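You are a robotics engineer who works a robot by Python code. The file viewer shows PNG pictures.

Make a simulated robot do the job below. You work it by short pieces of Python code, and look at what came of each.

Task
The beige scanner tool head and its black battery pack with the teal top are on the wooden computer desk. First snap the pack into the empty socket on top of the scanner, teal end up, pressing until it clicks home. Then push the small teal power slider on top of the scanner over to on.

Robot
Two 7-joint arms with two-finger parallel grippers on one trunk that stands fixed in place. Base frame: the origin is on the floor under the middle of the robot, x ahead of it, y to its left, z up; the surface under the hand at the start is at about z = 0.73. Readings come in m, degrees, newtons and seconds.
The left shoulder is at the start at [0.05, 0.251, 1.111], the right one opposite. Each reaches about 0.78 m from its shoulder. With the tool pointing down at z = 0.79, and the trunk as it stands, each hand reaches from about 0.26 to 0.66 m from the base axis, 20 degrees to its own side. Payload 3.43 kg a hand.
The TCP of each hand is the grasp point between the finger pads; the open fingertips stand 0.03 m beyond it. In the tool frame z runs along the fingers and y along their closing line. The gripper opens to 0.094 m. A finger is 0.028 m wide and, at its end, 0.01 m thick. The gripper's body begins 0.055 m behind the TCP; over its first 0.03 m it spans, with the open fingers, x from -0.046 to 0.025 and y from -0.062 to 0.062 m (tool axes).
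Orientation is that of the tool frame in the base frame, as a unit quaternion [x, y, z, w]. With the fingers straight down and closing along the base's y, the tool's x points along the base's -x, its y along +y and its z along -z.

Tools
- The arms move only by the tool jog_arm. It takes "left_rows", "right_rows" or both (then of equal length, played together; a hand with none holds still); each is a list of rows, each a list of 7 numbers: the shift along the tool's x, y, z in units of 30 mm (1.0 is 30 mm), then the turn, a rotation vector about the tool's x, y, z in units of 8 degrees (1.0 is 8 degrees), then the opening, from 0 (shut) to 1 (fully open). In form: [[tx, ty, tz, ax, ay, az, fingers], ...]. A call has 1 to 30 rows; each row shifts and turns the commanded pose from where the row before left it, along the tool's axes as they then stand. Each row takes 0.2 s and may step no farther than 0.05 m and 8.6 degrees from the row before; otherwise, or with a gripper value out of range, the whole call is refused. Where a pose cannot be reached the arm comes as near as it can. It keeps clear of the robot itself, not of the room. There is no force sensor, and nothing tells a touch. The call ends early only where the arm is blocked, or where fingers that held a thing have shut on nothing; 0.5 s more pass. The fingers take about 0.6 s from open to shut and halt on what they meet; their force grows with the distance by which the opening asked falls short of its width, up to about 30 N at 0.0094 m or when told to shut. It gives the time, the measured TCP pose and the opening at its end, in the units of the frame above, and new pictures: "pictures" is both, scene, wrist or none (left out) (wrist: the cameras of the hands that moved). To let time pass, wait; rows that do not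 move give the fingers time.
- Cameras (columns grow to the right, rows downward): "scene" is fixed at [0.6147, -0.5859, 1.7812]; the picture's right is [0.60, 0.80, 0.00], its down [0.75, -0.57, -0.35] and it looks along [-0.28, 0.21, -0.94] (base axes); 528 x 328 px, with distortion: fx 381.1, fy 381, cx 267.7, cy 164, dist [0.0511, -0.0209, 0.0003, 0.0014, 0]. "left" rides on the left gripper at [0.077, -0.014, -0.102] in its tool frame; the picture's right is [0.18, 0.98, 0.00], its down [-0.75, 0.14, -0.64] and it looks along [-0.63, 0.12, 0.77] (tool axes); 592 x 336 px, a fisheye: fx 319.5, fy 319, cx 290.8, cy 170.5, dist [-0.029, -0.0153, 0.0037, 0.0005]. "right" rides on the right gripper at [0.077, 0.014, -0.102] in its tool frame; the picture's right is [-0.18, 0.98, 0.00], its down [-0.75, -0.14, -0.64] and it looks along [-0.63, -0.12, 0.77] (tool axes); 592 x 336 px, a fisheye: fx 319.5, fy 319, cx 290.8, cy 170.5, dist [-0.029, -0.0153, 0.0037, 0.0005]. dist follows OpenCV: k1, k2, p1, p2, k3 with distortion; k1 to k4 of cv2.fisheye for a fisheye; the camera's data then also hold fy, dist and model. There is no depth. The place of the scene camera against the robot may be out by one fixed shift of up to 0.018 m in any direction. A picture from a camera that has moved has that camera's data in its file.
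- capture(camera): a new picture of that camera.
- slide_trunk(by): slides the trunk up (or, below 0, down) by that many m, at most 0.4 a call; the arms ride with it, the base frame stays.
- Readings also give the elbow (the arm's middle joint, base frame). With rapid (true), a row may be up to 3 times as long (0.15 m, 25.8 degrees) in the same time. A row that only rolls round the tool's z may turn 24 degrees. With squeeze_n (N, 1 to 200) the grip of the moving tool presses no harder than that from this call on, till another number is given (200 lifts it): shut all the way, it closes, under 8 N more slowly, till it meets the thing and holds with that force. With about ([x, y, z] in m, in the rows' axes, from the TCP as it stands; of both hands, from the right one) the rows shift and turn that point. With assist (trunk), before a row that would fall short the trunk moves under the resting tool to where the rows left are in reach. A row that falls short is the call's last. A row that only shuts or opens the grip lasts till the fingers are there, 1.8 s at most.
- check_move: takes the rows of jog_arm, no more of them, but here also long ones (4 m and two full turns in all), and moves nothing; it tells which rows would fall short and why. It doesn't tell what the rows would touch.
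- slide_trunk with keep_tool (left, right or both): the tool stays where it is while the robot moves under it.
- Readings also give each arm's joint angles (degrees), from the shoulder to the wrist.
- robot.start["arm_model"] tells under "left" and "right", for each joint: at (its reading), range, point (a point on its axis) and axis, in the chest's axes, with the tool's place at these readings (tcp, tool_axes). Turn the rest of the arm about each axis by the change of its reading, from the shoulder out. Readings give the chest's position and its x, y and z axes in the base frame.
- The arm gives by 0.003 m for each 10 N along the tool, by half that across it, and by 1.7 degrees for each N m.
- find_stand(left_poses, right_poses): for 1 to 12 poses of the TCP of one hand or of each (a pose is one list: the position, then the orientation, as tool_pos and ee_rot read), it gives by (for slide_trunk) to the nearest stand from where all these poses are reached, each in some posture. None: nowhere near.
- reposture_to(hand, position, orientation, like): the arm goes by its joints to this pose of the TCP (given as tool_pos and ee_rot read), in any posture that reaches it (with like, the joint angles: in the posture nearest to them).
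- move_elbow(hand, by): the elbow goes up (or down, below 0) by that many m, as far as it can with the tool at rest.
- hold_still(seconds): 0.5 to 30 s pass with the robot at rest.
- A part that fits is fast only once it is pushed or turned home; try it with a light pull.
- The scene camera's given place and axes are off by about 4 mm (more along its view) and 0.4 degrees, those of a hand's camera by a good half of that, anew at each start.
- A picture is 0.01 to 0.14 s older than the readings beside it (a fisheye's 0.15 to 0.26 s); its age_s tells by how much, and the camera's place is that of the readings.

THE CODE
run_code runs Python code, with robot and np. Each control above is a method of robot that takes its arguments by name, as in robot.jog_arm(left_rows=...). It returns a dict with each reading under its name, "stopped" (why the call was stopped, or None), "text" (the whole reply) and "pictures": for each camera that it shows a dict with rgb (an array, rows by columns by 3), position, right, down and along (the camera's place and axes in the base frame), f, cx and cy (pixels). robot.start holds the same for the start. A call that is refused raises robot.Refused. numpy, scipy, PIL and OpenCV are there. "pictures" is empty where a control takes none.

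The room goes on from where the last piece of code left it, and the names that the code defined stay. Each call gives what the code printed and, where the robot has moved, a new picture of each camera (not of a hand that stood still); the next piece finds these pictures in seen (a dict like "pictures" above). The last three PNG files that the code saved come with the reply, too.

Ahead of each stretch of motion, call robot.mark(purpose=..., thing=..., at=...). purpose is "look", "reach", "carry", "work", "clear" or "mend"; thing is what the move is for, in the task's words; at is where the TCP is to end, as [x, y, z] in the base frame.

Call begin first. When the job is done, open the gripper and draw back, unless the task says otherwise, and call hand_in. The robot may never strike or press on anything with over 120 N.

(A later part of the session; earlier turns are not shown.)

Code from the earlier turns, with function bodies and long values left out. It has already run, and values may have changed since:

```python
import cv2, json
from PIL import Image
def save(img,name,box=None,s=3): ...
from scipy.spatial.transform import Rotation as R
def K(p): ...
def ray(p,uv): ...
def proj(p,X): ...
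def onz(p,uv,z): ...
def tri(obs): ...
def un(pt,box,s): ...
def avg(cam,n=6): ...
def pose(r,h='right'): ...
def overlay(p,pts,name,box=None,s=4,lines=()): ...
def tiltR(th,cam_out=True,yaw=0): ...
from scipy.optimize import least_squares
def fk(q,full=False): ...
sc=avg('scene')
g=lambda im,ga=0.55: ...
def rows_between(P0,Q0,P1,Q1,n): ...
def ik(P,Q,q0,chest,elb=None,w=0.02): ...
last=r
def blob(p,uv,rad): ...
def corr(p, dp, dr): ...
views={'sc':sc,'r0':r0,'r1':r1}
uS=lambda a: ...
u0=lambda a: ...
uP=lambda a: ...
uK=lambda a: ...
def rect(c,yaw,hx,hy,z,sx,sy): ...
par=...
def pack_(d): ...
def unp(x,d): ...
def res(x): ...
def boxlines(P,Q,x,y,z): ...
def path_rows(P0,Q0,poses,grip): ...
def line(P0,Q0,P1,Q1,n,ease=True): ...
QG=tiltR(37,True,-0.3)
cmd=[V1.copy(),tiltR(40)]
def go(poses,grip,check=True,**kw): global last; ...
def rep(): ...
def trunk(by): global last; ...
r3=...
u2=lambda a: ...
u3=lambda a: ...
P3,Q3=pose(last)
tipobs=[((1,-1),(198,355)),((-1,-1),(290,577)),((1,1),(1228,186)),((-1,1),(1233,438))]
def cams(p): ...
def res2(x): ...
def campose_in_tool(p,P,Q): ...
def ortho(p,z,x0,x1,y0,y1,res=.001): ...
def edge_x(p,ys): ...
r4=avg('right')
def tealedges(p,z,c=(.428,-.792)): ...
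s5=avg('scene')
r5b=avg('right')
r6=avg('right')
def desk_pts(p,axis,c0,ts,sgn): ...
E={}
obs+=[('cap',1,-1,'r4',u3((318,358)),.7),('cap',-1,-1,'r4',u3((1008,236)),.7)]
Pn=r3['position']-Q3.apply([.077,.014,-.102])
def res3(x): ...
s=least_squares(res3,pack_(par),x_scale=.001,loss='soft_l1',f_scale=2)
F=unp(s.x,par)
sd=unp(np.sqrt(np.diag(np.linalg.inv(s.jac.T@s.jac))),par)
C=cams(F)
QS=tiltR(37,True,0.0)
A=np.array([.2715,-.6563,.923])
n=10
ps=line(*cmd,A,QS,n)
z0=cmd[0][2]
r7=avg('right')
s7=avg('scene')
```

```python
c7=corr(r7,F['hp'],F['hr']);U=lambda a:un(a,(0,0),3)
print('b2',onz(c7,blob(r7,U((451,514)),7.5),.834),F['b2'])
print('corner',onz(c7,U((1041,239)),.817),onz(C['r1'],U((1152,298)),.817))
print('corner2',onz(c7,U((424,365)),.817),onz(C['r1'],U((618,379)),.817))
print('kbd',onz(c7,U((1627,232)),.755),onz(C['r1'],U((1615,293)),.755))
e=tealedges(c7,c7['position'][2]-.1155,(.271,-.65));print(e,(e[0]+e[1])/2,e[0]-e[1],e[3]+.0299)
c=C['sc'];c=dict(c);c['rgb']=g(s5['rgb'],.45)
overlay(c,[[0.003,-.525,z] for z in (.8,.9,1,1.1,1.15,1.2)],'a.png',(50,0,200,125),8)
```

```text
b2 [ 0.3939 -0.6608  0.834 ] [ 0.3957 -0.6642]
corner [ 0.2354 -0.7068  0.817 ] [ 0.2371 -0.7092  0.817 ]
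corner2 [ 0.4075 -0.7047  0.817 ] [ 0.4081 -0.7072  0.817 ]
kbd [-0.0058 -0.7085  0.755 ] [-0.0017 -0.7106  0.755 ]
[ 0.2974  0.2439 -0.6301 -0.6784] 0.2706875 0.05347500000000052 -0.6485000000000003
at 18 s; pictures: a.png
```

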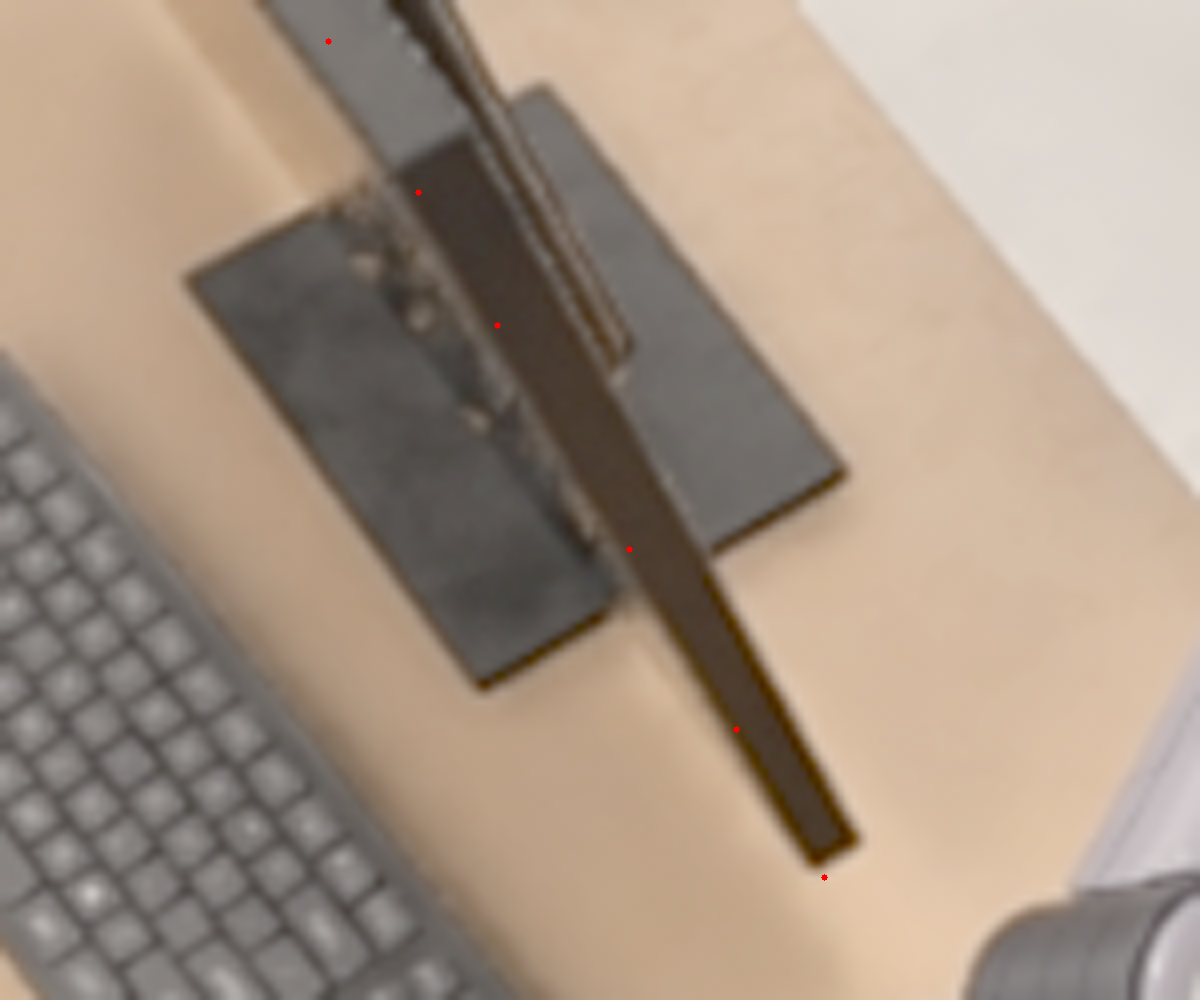

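```python
def state(tag):
    p=avg('right',4);q=dict(r5b);q['rgb']=p['rgb'];e=tealedges(q,.80)
    c=corr(p,F['hp'],F['hr']);u=blob(p,proj(c,[.3939,-.6608,.834])[0],8)
    print(tag,'pack in hand',e[[0,1,3]],round(e[0]-e[1],5),'b2 px',u,onz(c,u,.834),'cam',p['position']);return p
B=np.array([.2707,-.655,.9])
go([(np.array([B[0],B[1],z]),QS) for z in (.918,.912,.907,.903,.900)],0)
r8=state('in');save(g(r8['rgb'],.8),'a.png',None,3)
```

```text
t 18.9 stopped None pos [ 0.2711 -0.6545  0.9091] err [0.0004 0.0005 0.0091] rot err [-0.1005  0.4867 -0.0774] grip 0.058 elbow [0.0734, -0.484, 1.2629] [-3.2, 130.3, -41.1, 110.6, -104.5, 48.8, 116.6] [-0.0004, 0.002, 1.0803]
in pack in hand [ 0.4534  0.3991 -0.8192] 0.05428 b2 px [133.6548 168.7428] [ 0.3985 -0.663   0.834 ] cam [ 0.2578 -0.655   1.0375]
at 19 s; pictures: scene, right, a.png
```

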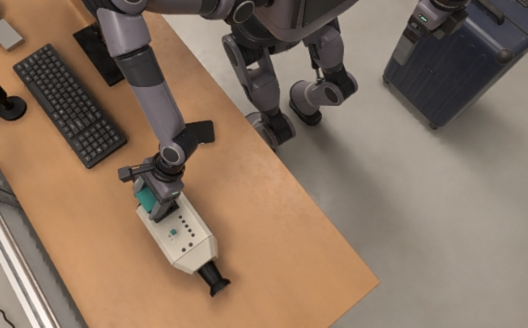

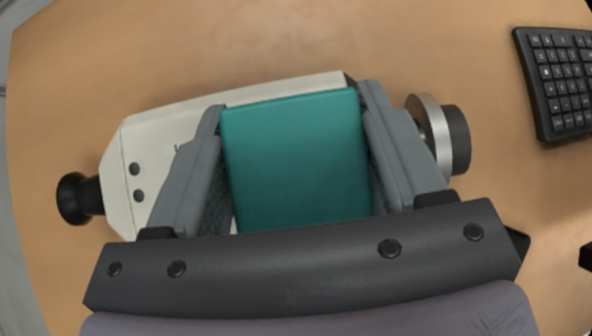

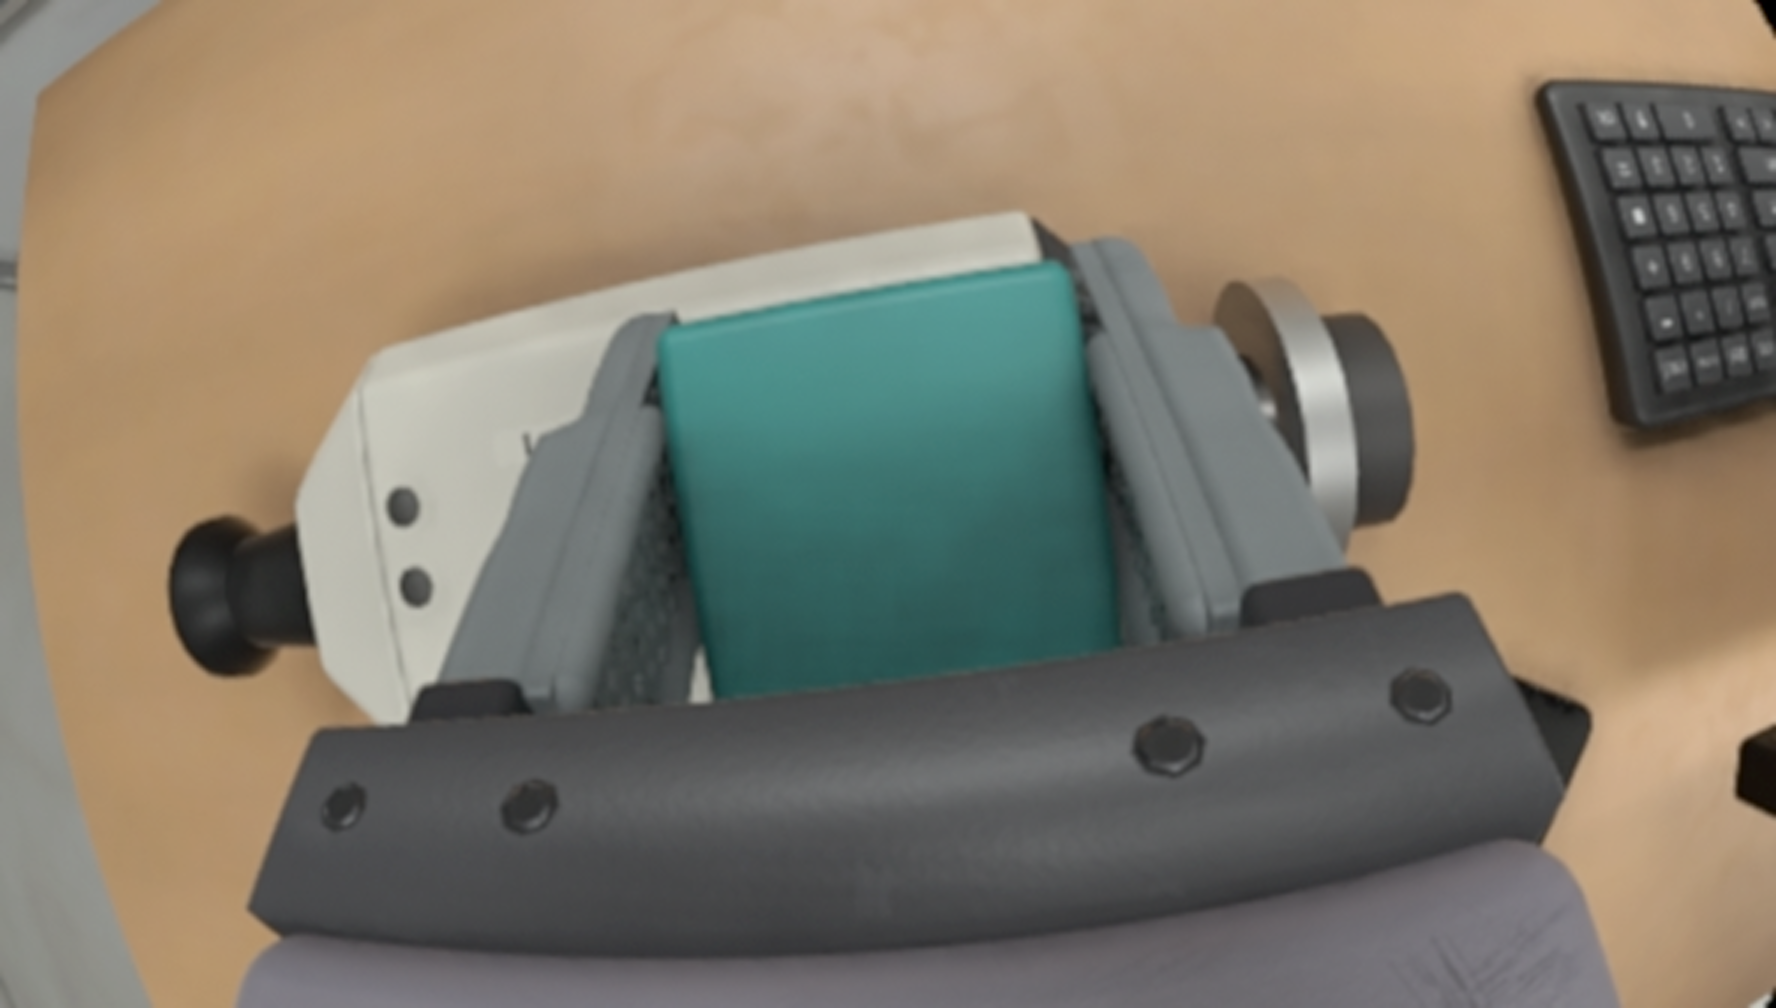

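```python
r8b=avg('right');s8=avg('scene');print(r8b['position'],r8['position'],np.abs(r8b['rgb'].astype(float)-r8['rgb']).mean())
c8=corr(r8b,F['hp'],F['hr'])
for nm,a,b,z in [('b2',(451,514),(402,507),.834),('corner',(1041,239),(1027,211),.817),('corner2',(424,365),(377,353),.817),('kbd',(1627,232),(1638,215),.755),('kbd2',(1531,100),(1538,81),.745),('desk',(62,104),(37,96),.733),('mon',(1722,742),(1742,740),.805),('phone',(1579,711),(1591,710),.74),('lens',(212,592),(169,592),.79)]:
    print(nm,onz(c7,U(a),z),onz(c8,U(b),z)-onz(c7,U(a),z))
bx=(125,170,195,240)
save(np.hstack([g(v['rgb'],.5)[bx[1]:bx[3],bx[0]:bx[2]] for v in (sc,s7,s8)]),'a.png',None,9)
ims=[ortho(v,.825,.12,.55,-.74,-.6,.0003) for v in (c7,c8)]
Image.fromarray(np.vstack(ims)).save('b.png')
save(np.clip(128+3*(s8['rgb'].astype(float)-s7['rgb']),0,255).astype(np.uint8),'c.png',None,3)
```

```text
[ 0.2578 -0.655   1.0375] [ 0.2578 -0.655   1.0375] 0.6348301426426426
b2 [ 0.3937 -0.6611  0.834 ] [ 0.0048 -0.002   0.    ]
corner [ 0.2354 -0.7068  0.817 ] [ 0.0025 -0.0032  0.    ]
corner2 [ 0.4075 -0.7047  0.817 ] [ 0.0057 -0.0022  0.    ]
kbd [-0.0058 -0.7085  0.755 ] [ 0.0015 -0.004   0.    ]
kbd2 [ 0.0214 -0.764   0.745 ] [ 0.002  -0.0033  0.    ]
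desk [ 0.7431 -0.9505  0.733 ] [ 0.012  -0.0054  0.    ]
mon [ 0.0028 -0.5237  0.805 ] [-0.0003 -0.004   0.    ]
phone [ 0.0323 -0.5268  0.74  ] [ 0.0013 -0.004   0.    ]
lens [ 0.5413 -0.649   0.79  ] [ 0.0092 -0.001   0.    ]
at 19 s; pictures: a.png, b.png, c.png
```

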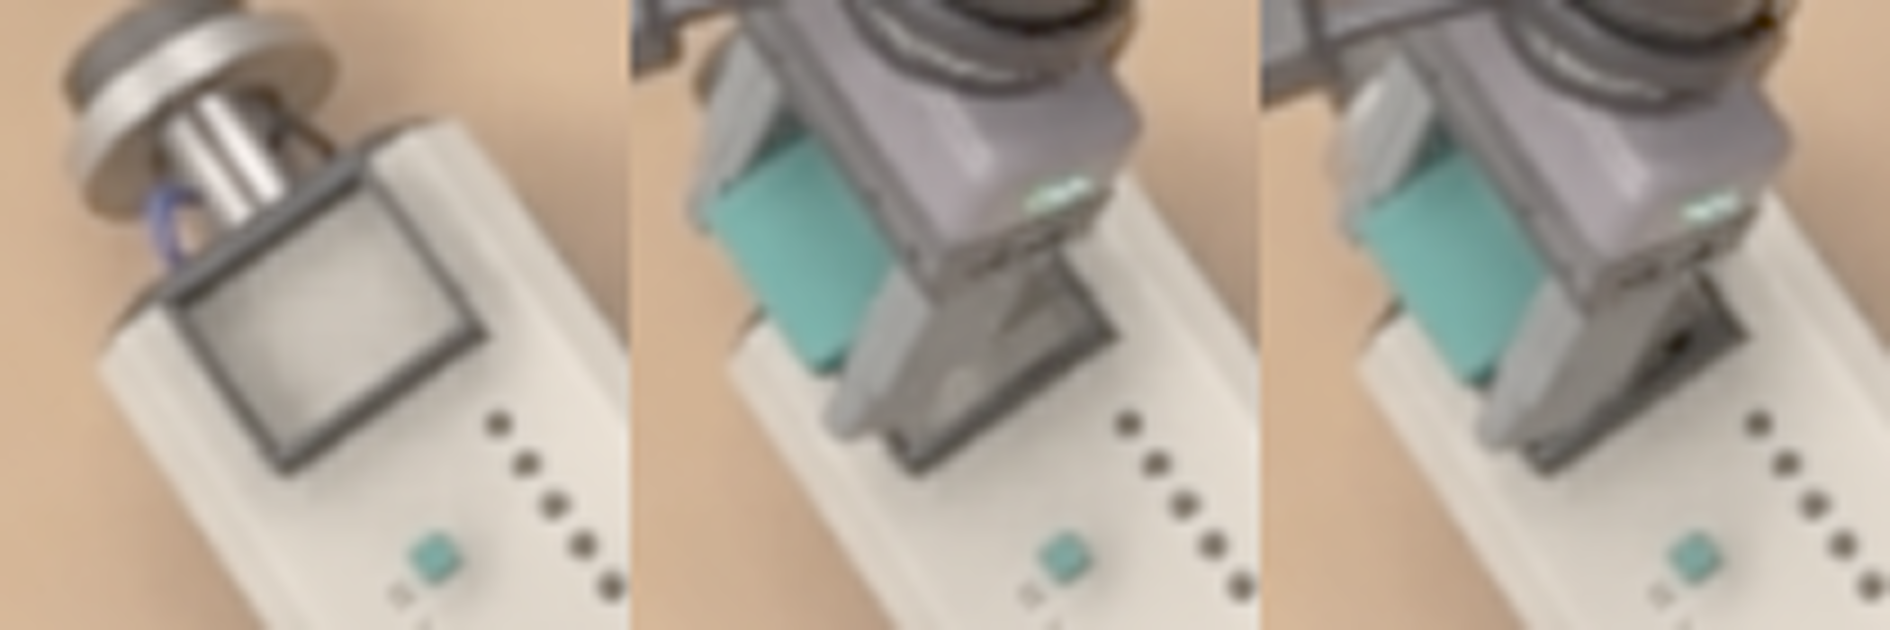

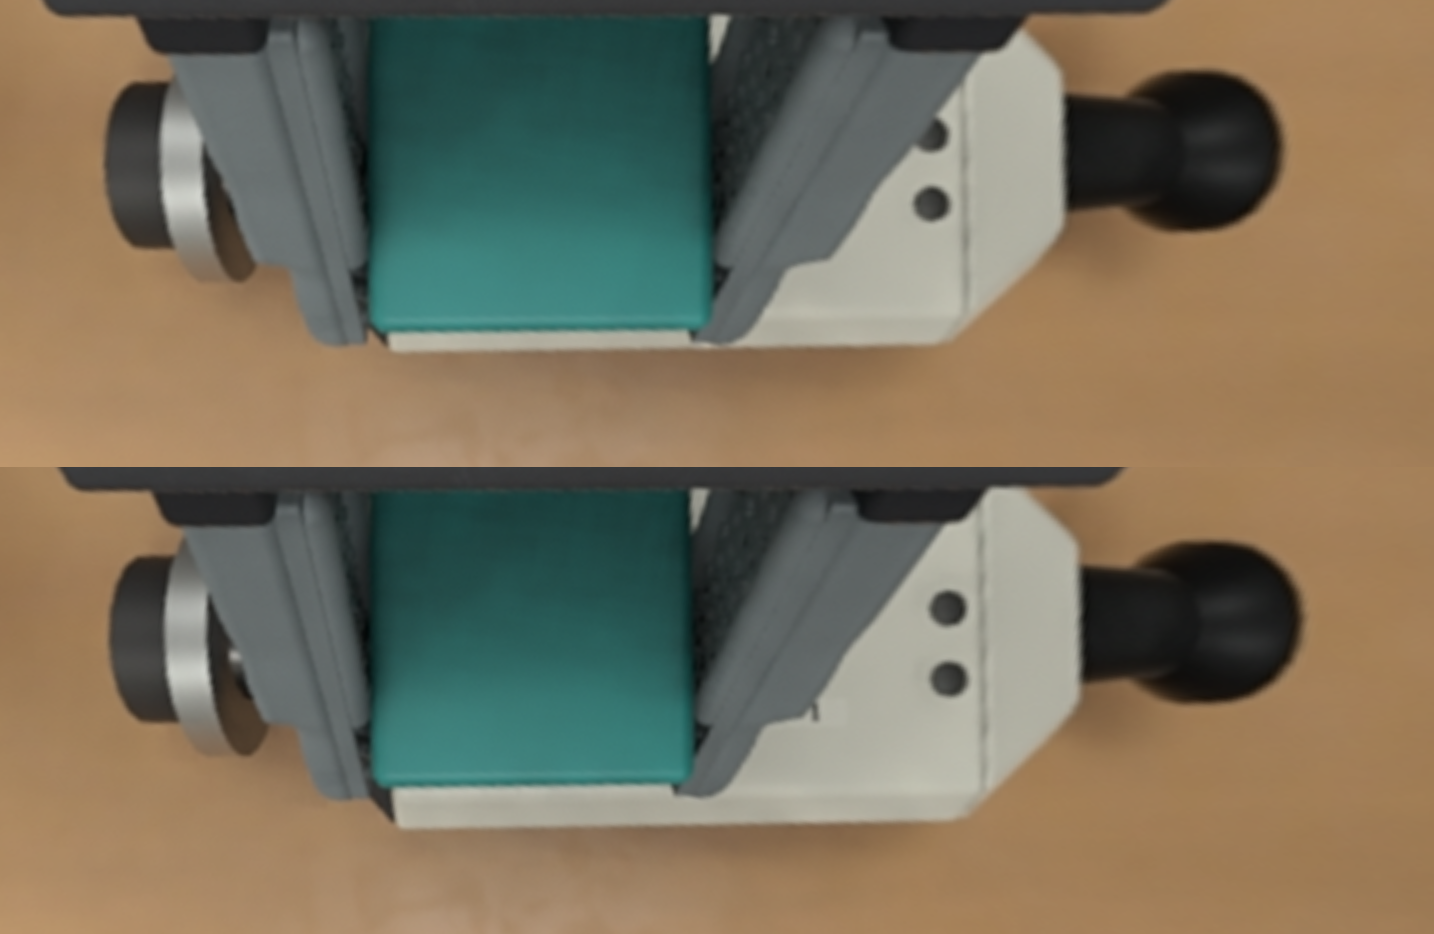

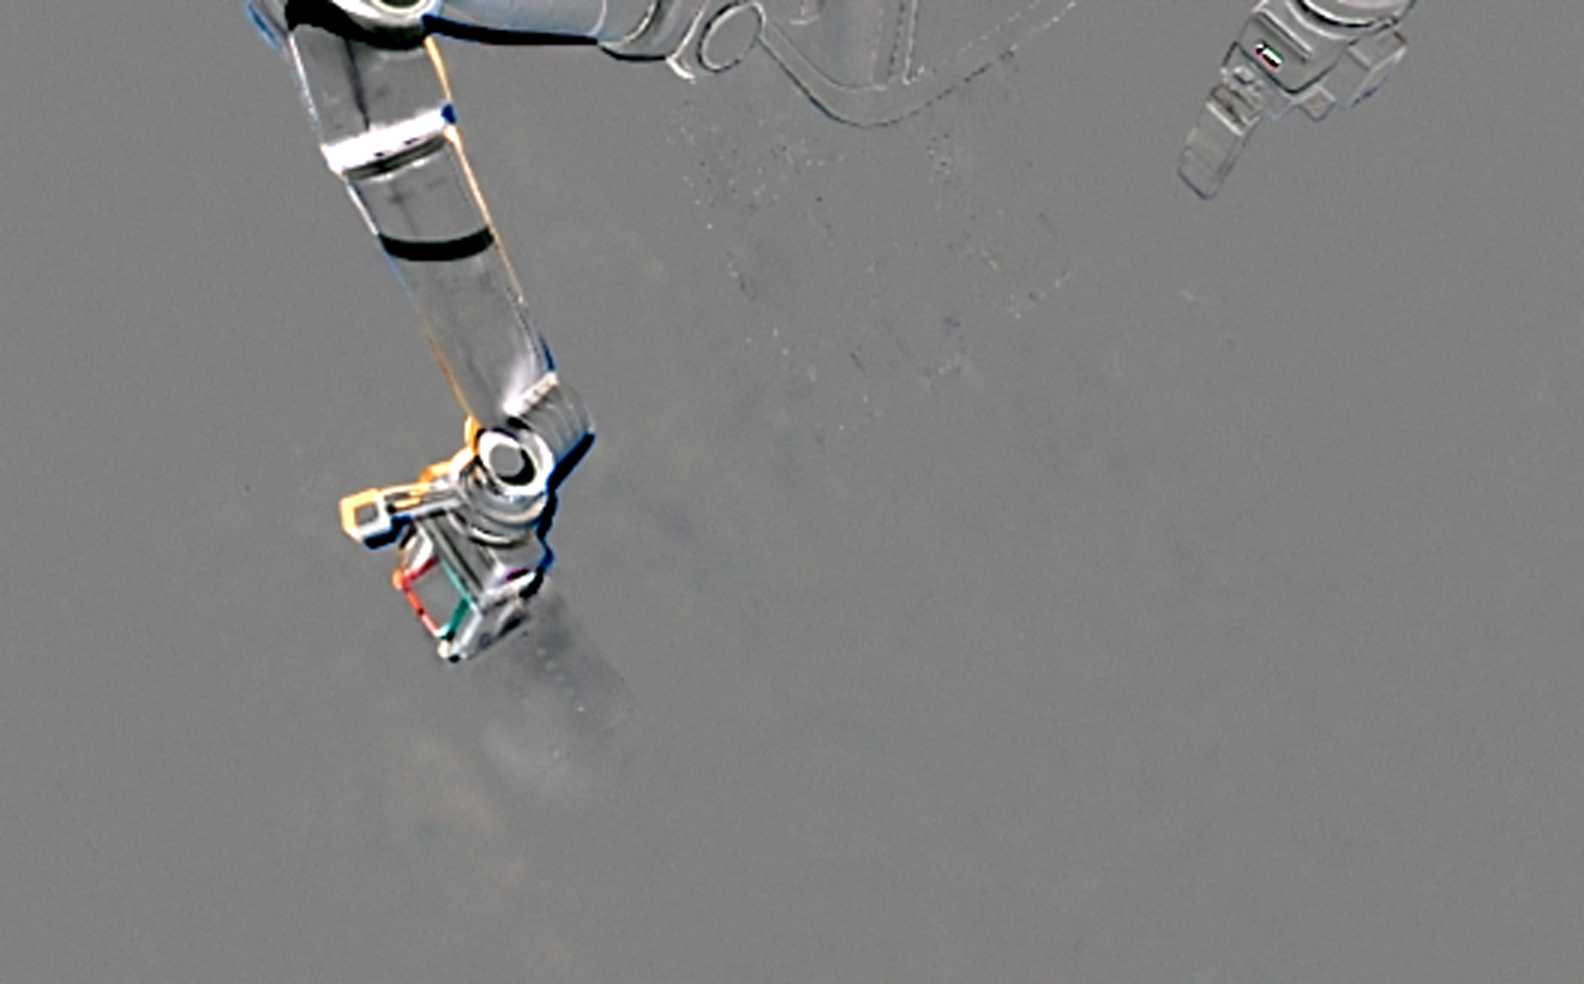

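```python
gray=lambda p:cv2.cvtColor(p['rgb'],cv2.COLOR_RGB2GRAY).astype(np.float32)
def match(ca,cb,X,half=.012,res_=.0004):
    # shift of a world patch between two views -> pixel in cb
    A_=ortho(ca,X[2],X[0]-half,X[0]+half-1e-6,X[1]-half+1e-6,X[1]+half,res_).astype(np.float32)
    m=25;h2=half+m*res_
    B_=ortho(cb,X[2],X[0]-h2,X[0]+h2-1e-6,X[1]-h2+1e-6,X[1]+h2,res_).astype(np.float32)
    r=cv2.matchTemplate(B_,A_,cv2.TM_CCOEFF_NORMED);j,i=np.unravel_index(r[1:-1,1:-1].argmax(),r[1:-1,1:-1].shape);i+=1;j+=1
    sp=lambda a,b,c:.5*(a-c)/(a-2*b+c)
    d=np.array([(i+sp(*r[j,i-1:i+2])-m)*res_,-(j+sp(*r[j-1:j+2,i])-m)*res_,0])
    return proj(cb,X+d)[0],r[j,i],d
feats=[(onz(C['r1'],U(a),z),h) for a,z,h in [((650,505),.834,.0072),((618,379),.817,.006),((1615,293),.755,.016),((1660,330),.755,.016),((1650,390),.755,.016),((1545,190),.748,.016),((1600,460),.748,.016),((168,106),.7347,.03),((1152,298),.817,.0048)]]
def pnp(p):
    c0=corr(p,F['hp'],F['hr']);ms=[(X,)+match(C['r1'],c0,X,h) for X,h in feats];ms=[m for m in ms if m[2]>.8]
    Ep=desk_pts(c0,0,.746,np.arange(-.94,-.32,.06),1)
    dk=F['desk'];Rz=R.from_euler('z',-dk[3])
    def f(x):
        c=corr(c0,x[:3],x[3:]);r=[(proj(c,m[0])[0]-m[1])/.3 for m in ms]+[x[:3]/.003,x[3:]/np.radians(.6)]
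        for e in Ep: r.append([((Rz.apply(onz(c,e[2],F['zd'][0])-[.5,-.7,0]))[0]+.5-dk[0])/.002])
        return np.concatenate(r)
    s=least_squares(f,np.zeros(6),x_scale=.001);c=corr(c0,s.x[:3],s.x[3:])
    print('n',len(ms),len(Ep),'cost',round(s.cost,1),'cam',c['position'],'dpos',c['position']-c0['position'],'drot',np.degrees((RM(c)*RM(c0).inv()).as_rotvec()))
    return c
RM=lambda c:R.from_matrix(np.stack([c['right'],c['down'],c['along']],1))
k7=pnp(r7);k8=pnp(r8b)
print('rot 7->8',np.degrees((RM(k8)*RM(k7).inv()).as_rotvec()),'4->7',np.degrees((RM(k7)*RM(C['r4']).inv()).as_rotvec()))
def edgefit(p,z=.8,c=(.428,-.792)):
    im=p['rgb'].astype(np.float32);t=(im[...,1]-im[...,0])/(im.sum(2)+30);s=np.arange(.02,.035,.00002)
    for d,e,offs in (((1,0),(0,1),np.linspace(-.022,.014,37)),((-1,0),(0,1),np.linspace(-.022,.014,37)),((0,-1),(1,0),np.linspace(-.021,.021,43))):
        o=[]
        for k in offs:
            X=np.c_[c[0]+d[0]*s+e[0]*k,c[1]+d[1]*s+e[1]*k,np.full_like(s,z)]
            u=proj(p,X).astype(np.float32);v=cv2.remap(t,u[None,:,0],u[None,:,1],cv2.INTER_LINEAR)[0]
            o.append(X[np.argmax(v<(v[:40].mean()+v[-40:].mean())/2)][0 if d[0] else 1])
        pf=np.polyfit(offs,o,1);print('  edge',d,'yaw',round(np.degrees(pf[0])*(-1 if d[0] else 1),2),round(pf[1],5))
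for v in (r4,r5b,r6,r7,r8b):
    q=dict(C['r4']);q['rgb']=v['rgb'];edgefit(q);print()
for k in (k7,k8):
    for X in ([.4289,-.7907,.7347],[.427,-.7907,.7347]):
        print('bottom',k['position']+(RM(k)*RM(C['r4']).inv()).apply(X-C['r4']['position']))
print(F['kc'],np.mean([onz(C['r1'],uK(a),F['zt'][0]) for a in [(188,275),(270,972),(878,888),(795,190)]],0))
```

```text
n 9 9 cost 5.7 cam [ 0.2585 -0.6585  1.0502] dpos [-0.0003 -0.0021 -0.0007] drot [-0.1639 -0.42   -0.195 ]
n 9 9 cost 8.1 cam [ 0.2572 -0.6546  1.0337] dpos [-0.0014  0.0005 -0.0033] drot [-0.1964 -0.146  -0.3243]
rot 7->8 [-0.1137  0.5037  0.0255] 4->7 [ 0.0835 -0.3895  0.1121]
  edge (1, 0) yaw 0.06 0.45607
  edge (-1, 0) yaw -0.19 0.40228
  edge (0, -1) yaw 0.28 -0.82065

  edge (1, 0) yaw 1.19 0.45445
  edge (-1, 0) yaw -0.55 0.40004
  edge (0, -1) yaw 0.2 -0.82083

  edge (1, 0) yaw 1.21 0.45444
  edge (-1, 0) yaw -0.57 0.40006
  edge (0, -1) yaw 0.13 -0.82078

  edge (1, 0) yaw 1.33 0.45445
  edge (-1, 0) yaw -0.49 0.40012
  edge (0, -1) yaw 0.22 -0.82092

  edge (1, 0) yaw 1.3 0.45444
  edge (-1, 0) yaw -0.56 0.40012
  edge (0, -1) yaw 0.24 -0.82076

bottom [ 0.2735 -0.6511  0.8668]
bottom [ 0.2716 -0.6511  0.8668]
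bottom [ 0.2705 -0.6475  0.8503]
bottom [ 0.2686 -0.6475  0.8503]
[ 0.2713 -0.6495] [ 0.2709 -0.6494  0.833 ]
at 19 s; pictures: none, as the robot has not moved
```

```python
robot.mark(purpose="mend",thing="battery pack",at=[0.2722,-0.6556,0.911])
go([(np.array([.2707,-.655,.906]),QS),(np.array([.2712,-.6552,.9105]),QS),(np.array([.2722,-.6556,.911]),QS)],0)
def foot(n=6):
    p=avg('right',n);k=pnp(p);dR=RM(k)*RM(C['r4']).inv()
    X=k['position']+dR.apply(np.array([.4271,-.7908,.7347])-C['r4']['position'])
    q=dict(r5b);q['rgb']=p['rgb'];e=tealedges(q,.80)
    print('foot',X,'off',X[:2]-[.2711,-.6494],'lean',np.degrees(dR.as_rotvec()),'in hand',e[[0,1,3]]);return p,k
r9,k9=foot()
```

```text
t 19.7 stopped None pos [ 0.2729 -0.6543  0.9112] err [0.0007 0.0013 0.0002] rot err [-0.1005 -0.0257 -0.0768] grip 0.058 elbow [0.0743, -0.4834, 1.2597] [-2.4, 130.8, -41.1, 110.9, -104.0, 48.8, 116.4] [-0.0002, 0.0002, 1.0802]
n 9 9 cost 5.9 cam [ 0.2565 -0.655   1.0355] dpos [-0.0033 -0.0007 -0.0037] drot [-0.1281 -0.3407 -0.131 ]
foot [ 0.2702 -0.6475  0.8522] off [-0.0009  0.0019] lean [ 0.1092 -0.5702  0.1572] in hand [ 0.4534  0.3991 -0.8192]
at 20 s; pictures: scene, right
```

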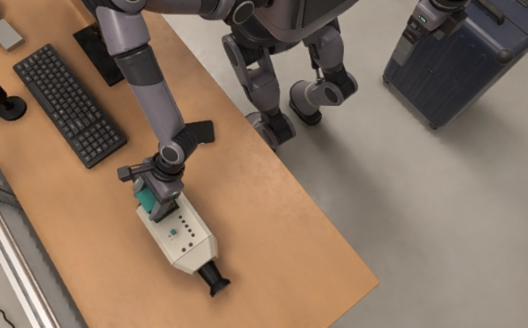

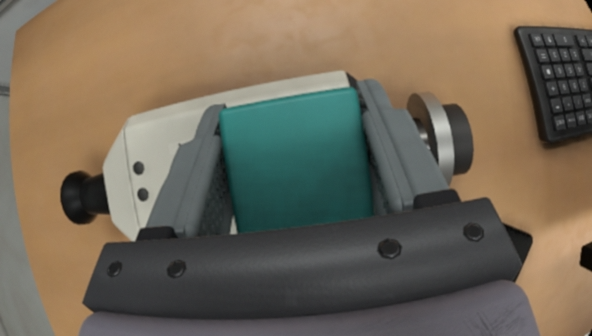

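```python
go([(np.array([.2732,-.6576,.9105]),QS)],0)
r10,k10=foot()
```

```text
t 20.2 stopped None pos [ 0.2738 -0.6563  0.912 ] err [0.0006 0.0013 0.0015] rot err [-0.1005 -0.1794 -0.0254] grip 0.058 elbow [0.0753, -0.4868, 1.2649] [-2.7, 130.5, -40.9, 110.2, -103.8, 48.7, 116.0] [-0.0002, 0.0001, 1.0802]
n 9 9 cost 6.1 cam [ 0.2574 -0.6552  1.0368] dpos [-0.0025  0.0018 -0.0028] drot [-0.252  -0.2957 -0.2566]
foot [ 0.2712 -0.6479  0.8535] off [0.0001 0.0015] lean [ 0.0547 -0.6137  0.1143] in hand [ 0.4534  0.3991 -0.8191]
at 20 s; pictures: scene
```

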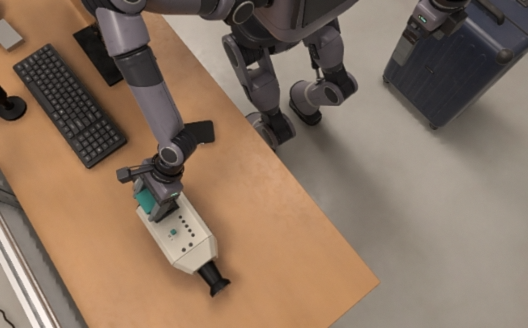

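```python
robot.mark(purpose="carry",thing="battery pack",at=[0.2734,-0.659,0.895])
go([(np.array([.2734,-.659,z]),QS) for z in (.910,.908,.9055,.903)],0)
r11,k11=foot()
```

```text
t 21.3 stopped None pos [ 0.2752 -0.6586  0.9085] err [0.0018 0.0004 0.0055] rot err [-0.2799  0.1537 -0.0514] grip 0.058 elbow [0.0752, -0.4901, 1.2602] [-3.3, 129.7, -40.6, 109.7, -104.7, 48.9, 116.4] [-0.0, 0.0001, 1.0808]
n 9 9 cost 5.8 cam [ 0.2593 -0.6582  1.0337] dpos [-0.002  -0.0008 -0.0011] drot [-0.0741 -0.3324 -0.1856]
foot [ 0.2728 -0.6516  0.8503] off [ 0.0017 -0.0022] lean [-0.1553 -0.5029  0.1345] in hand [ 0.4534  0.3991 -0.8192]
at 21 s; pictures: scene
```

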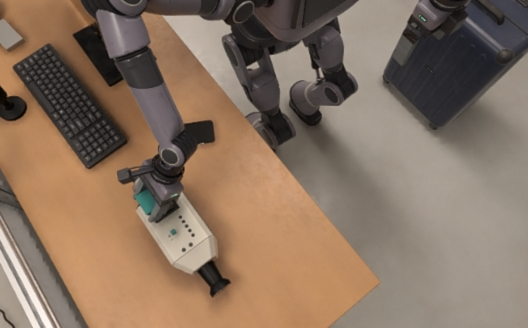

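```python
robot.mark(purpose="mend",thing="battery pack",at=[0.272,-0.6568,0.905])
go([(np.array(p),QS) for p in ([.273,-.6585,.9055],[.2724,-.6575,.9055],[.272,-.6568,.905])],0)
r12,k12=foot()
```

```text
t 22.3 stopped None pos [ 0.2732 -0.6558  0.9067] err [0.0012 0.001  0.0017] rot err [-0.1005 -0.0257 -0.0768] grip 0.058 elbow [0.0746, -0.4879, 1.2581] [-2.9, 129.9, -41.0, 110.4, -104.7, 48.8, 116.7] [-0.001, 0.0, 1.0797]
n 9 9 cost 6.6 cam [ 0.258  -0.6563  1.0323] dpos [-0.0023 -0.0002 -0.0003] drot [-0.2308 -0.3213 -0.2685]
foot [ 0.2715 -0.6491  0.849 ] off [0.0004 0.0003] lean [ 0.0198 -0.5082  0.1431] in hand [ 0.4535  0.3991 -0.8191]
at 22 s; pictures: scene
```

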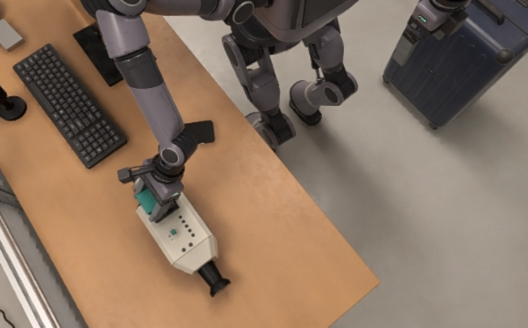

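```python
robot.mark(purpose="carry",thing="battery pack",at=[0.2718,-0.6568,0.896])
go([(np.array([.2718,-.6568,z]),QS) for z in (.9025,.899,.896)],0)
r13,k13=foot()
```

```text
t 23.2 stopped None pos [ 0.2719 -0.6554  0.9014] err [0.0001 0.0014 0.0054] rot err [-0.2799  0.      0.    ] grip 0.058 elbow [0.0752, -0.491, 1.2574] [-3.4, 129.0, -40.9, 110.4, -106.2, 48.9, 118.0] [-0.0005, 0.0005, 1.081]
n 9 9 cost 6.7 cam [ 0.2572 -0.6562  1.0278] dpos [-0.0019 -0.0001 -0.0012] drot [ 0.03   -0.3446 -0.1845]
foot [ 0.271  -0.649   0.8445] off [-0.0001  0.0004] lean [ 0.0237 -0.5882  0.141 ] in hand [ 0.4534  0.3992 -0.8192]
at 23 s; pictures: scene, right
```

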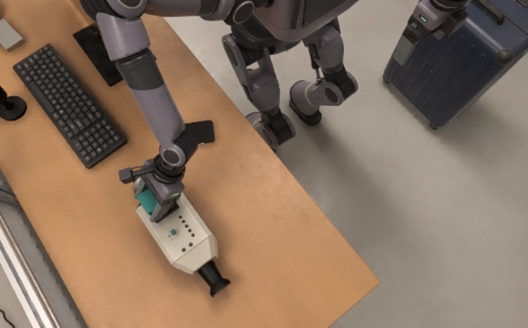

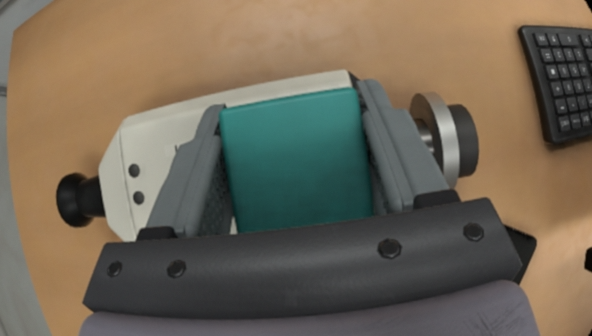

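```python
robot.mark(purpose="work",thing="battery pack",at=[0.2718,-0.6568,0.891])
go([(np.array([.2718,-.6568,z]),QS) for z in (.8935,.891,.889)],0)
r14,k14=foot()
```

```text
t 24.1 stopped None pos [ 0.2723 -0.6561  0.8971] err [0.0005 0.0007 0.0081] rot err [-0.2799 -0.2051 -0.1023] grip 0.058 elbow [0.0744, -0.493, 1.2539] [-3.9, 128.2, -40.9, 110.2, -107.2, 48.8, 118.8] [-0.0005, 0.0009, 1.081]
n 9 7 cost 318.8 cam [ 0.2575 -0.6569  1.0223] dpos [-0.0016 -0.0009 -0.0008] drot [-0.1787 -0.3484 -0.4668]
foot [ 0.2715 -0.6502  0.839 ] off [ 0.0004 -0.0008] lean [-0.1262 -0.6512 -0.1481] in hand [ 0.4534  0.3991 -0.8192]
at 24 s; pictures: scene, right
```

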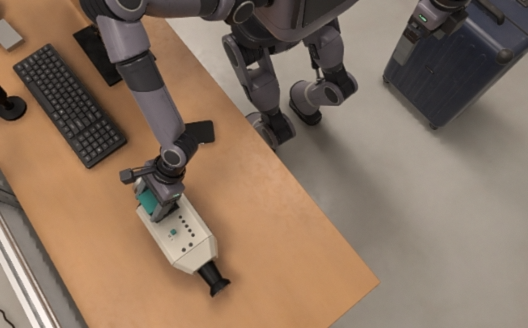

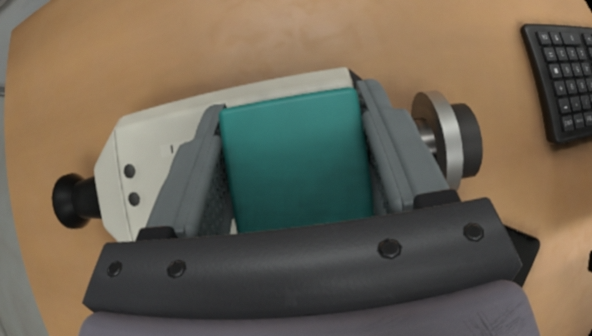

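```python
def pnp(p):
    c0=corr(p,F['hp'],F['hr']);ms=[]
    for X,h in feats:
        u=proj(c0,[X+[a*(h+.004),b*(h+.004),0] for a in(-1,1) for b in(-1,1)])
        if u.min()<1 or u[:,0].max()>590: continue
        m=(X,)+match(C['r1'],c0,X,h)
        if m[2]>.8: ms.append(m)
    Ep=desk_pts(c0,0,.746,np.arange(-.94,-.32,.06),1)
    dk=F['desk'];Rz=R.from_euler('z',-dk[3])
    def f(x):
        c=corr(c0,x[:3],x[3:]);r=[(proj(c,m[0])[0]-m[1])/.3 for m in ms]+[x[:3]/.003,x[3:]/np.radians(.6)]
        for e in Ep: r.append([((Rz.apply(onz(c,e[2],F['zd'][0])-[.5,-.7,0]))[0]+.5-dk[0])/.002])
        return np.concatenate(r)
    s=least_squares(f,np.zeros(6),x_scale=.001,loss='soft_l1');s=least_squares(f,s.x,x_scale=.001,loss='cauchy',f_scale=2);c=corr(c0,s.x[:3],s.x[3:])
    print('n',len(ms),len(Ep),'cost',round(s.cost,1),'cam',c['position'],'dpos',c['position']-c0['position'],'res',np.abs(s.fun[:2*len(ms)]).reshape(-1,2).max(1).round(1))
    return c
pnp(r13);pnp(r14)
go([(np.array([.2718,-.6568,z]),QS) for z in (.8865,.884,.882)],0)
r15,k15=foot()
```

```text
n 9 9 cost 5.5 cam [ 0.2573 -0.6561  1.0277] dpos [-0.0019 -0.     -0.0013] res [0.9 0.2 0.7 0.5 1.  0.8 2.4 0.8 0.8]
n 8 7 cost 23.3 cam [ 0.2573 -0.6553  1.0216] dpos [-0.0017  0.0006 -0.0016] res [ 0.6 26.3  0.9  0.7  1.1  0.9  2.9  1.1]
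t 25.0 stopped None pos [ 0.2716 -0.6553  0.8897] err [-0.0002  0.0015  0.0077] rot err [-0.1773 -0.0511  0.1025] grip 0.058 elbow [0.0765, -0.4965, 1.2517] [-4.4, 127.3, -40.7, 110.0, -108.3, 49.0, 119.6] [-0.0006, 0.001, 1.0809]
n 8 5 cost 25.8 cam [ 0.257  -0.6546  1.0196] dpos [-0.0022  0.0014  0.0023] res [ 0.8 26.7  0.7  0.7  1.   1.2  3.6  1.7]
foot [ 0.2712 -0.6489  0.8363] off [0.0001 0.0005] lean [-0.4352 -0.7148  0.1308] in hand [ 0.4534  0.3991 -0.8192]
at 25 s; pictures: scene, right
```

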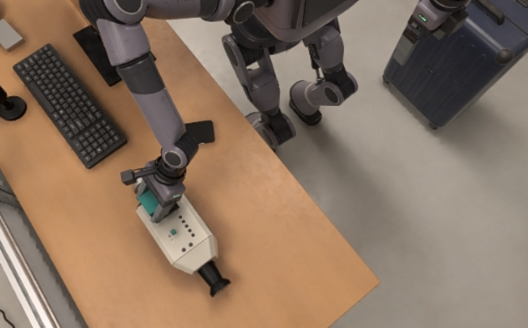

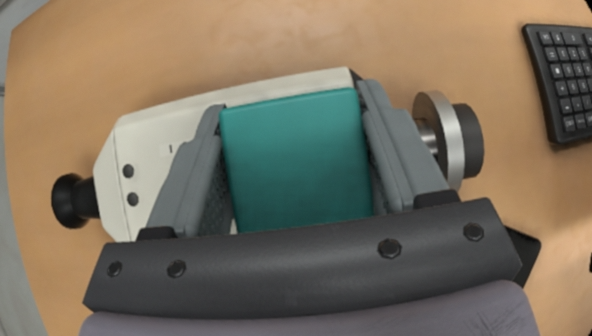

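```python
go([(np.array([.2718,-.6568,z]),QS) for z in (.88,.878)],0)
r16,k16=foot()
for p in (r8b,r11,r13,r14,r15,r16):
    c=corr(p,F['hp'],F['hr']);print(blob(p,proj(c,[.397,-.663,.834])[0],9))
```

```text
t 25.4 stopped None pos [ 0.2718 -0.6553  0.8896] err [0.     0.0015 0.0116] rot err [-0.2031  0.2306 -0.0772] grip 0.058 elbow [0.0805, -0.4957, 1.2483] [-4.7, 127.1, -40.5, 109.8, -108.4, 49.2, 119.5] [-0.0014, 0.0025, 1.0805]
n 8 5 cost 23.4 cam [ 0.2575 -0.6552  1.0158] dpos [-0.0027  0.0011 -0.0013] res [ 0.5 27.6  0.9  0.7  1.2  0.9  3.5  1. ]
foot [ 0.2712 -0.6491  0.8324] off [0.0001 0.0003] lean [-0.3112 -0.5812  0.1411] in hand [ 0.4534  0.3991 -0.8192]
[133.6596 168.7376]
[140.0867 173.0704]
[133.4903 170.3796]
[128.879  170.9861]
[127.6309 170.9277]
[124.1988 171.383 ]
at 25 s; pictures: scene
```

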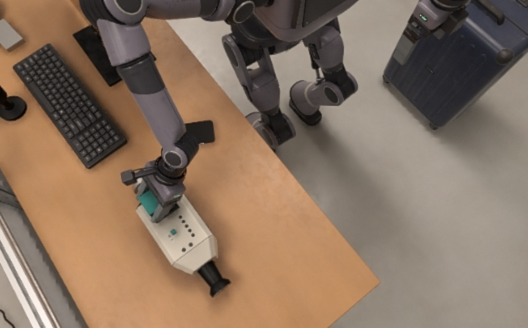

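```python
go([(np.array([.2718,-.6563,z]),QS) for z in (.884,.890,.893,.893)],0)
r17,k17=foot()
c=corr(r17,F['hp'],F['hr']);print(blob(r17,proj(c,[.397,-.663,.834])[0],9))
```

```text
t 26.4 stopped None pos [ 0.2727 -0.6552  0.8903] err [ 0.0009  0.0011 -0.0027] rot err [-0.2799 -0.     -0.    ] grip 0.058 elbow [0.0789, -0.4931, 1.2517] [-4.8, 128.2, -40.9, 110.7, -108.4, 48.5, 120.5] [0.0008, -0.001, 1.0822]
n 8 5 cost 8.4 cam [ 0.2577 -0.6553  1.0154] dpos [-0.0018  0.     -0.002 ] res [2.2 1.7 0.6 0.4 1.  1.5 3.4 1. ]
foot [ 0.2709 -0.6492  0.832 ] off [-0.0002  0.0002] lean [-0.3312 -0.4305  0.1932] in hand [ 0.4534  0.3991 -0.8192]
[123.8775 171.5692]
at 26 s; pictures: scene
```

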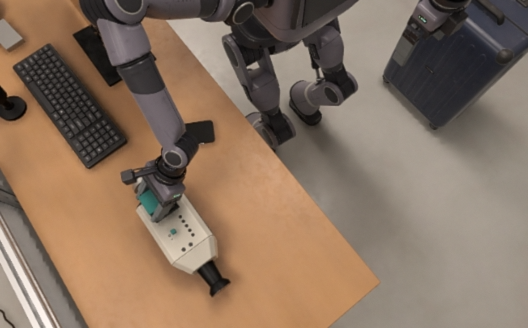

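```python
print('slider',tri([(C['sc'],uS((441,572))),(C['r0'],u0((432,277))),(C['r1'],U((810,496)))]),'O',onz(C['r1'],U((804,453)),.833),'I',F['I'])
robot.mark(purpose="clear",thing="battery pack",at=[0.272,-0.656,0.94])
H=np.array([.2718,-.6563,.8898])
go([(H,QS),(H,QS)],[0,.85])
QU=tiltR(0,True,0);U1=np.array([.322,-.661,.938])
if last['right_grip_width']>.074:
    robot.mark(purpose="reach",thing="power slider",at=[0.322,-0.661,0.866])
    way=[([.2718,-.6563,.898],37),([.2718,-.6563,.915],34),([.2718,-.6565,.933],29),([.276,-.657,.945],22.5),([.288,-.658,.949],15.5),([.303,-.6595,.948],9),([.315,-.6605,.945],4),([.321,-.661,.941],1),(U1,0)]
    go([(np.array(p),tiltR(t)) for p,t in way],[.85,.85,.85,.85,.6,.3,0,0,0])
r18=avg('right');save(g(r18['rgb'],.8),'a.png',None,3)
```

```text
slider (array([ 0.3452, -0.6611,  0.8422]), [0.00022890208752330277, 0.00018540498511296667, 0.00028852107066137814]) O [ 0.3469 -0.6737  0.833 ] I [ 0.3579 -0.6735]
t 27.2 stopped None pos [ 0.2724 -0.655   0.8921] err [0.0006 0.0013 0.0023] rot err [-0.3566 -0.0768  0.0257] grip 0.0803 elbow [0.0775, -0.4961, 1.2511] [-4.8, 128.0, -40.9, 110.5, -108.4, 48.5, 120.3] [0.0005, -0.0005, 1.0822]
t 29.4 stopped None pos [ 0.3232 -0.6596  0.9377] err [ 0.0012  0.0014 -0.0003] rot err [ 0.1621 -0.     -0.    ] grip 0.0 elbow [0.0751, -0.5277, 1.1921] [-2.8, 113.0, -21.4, 73.1, -59.9, 75.6, 65.3] [0.0005, -0.0005, 1.0822]
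at 29 s; pictures: scene, right, a.png
```

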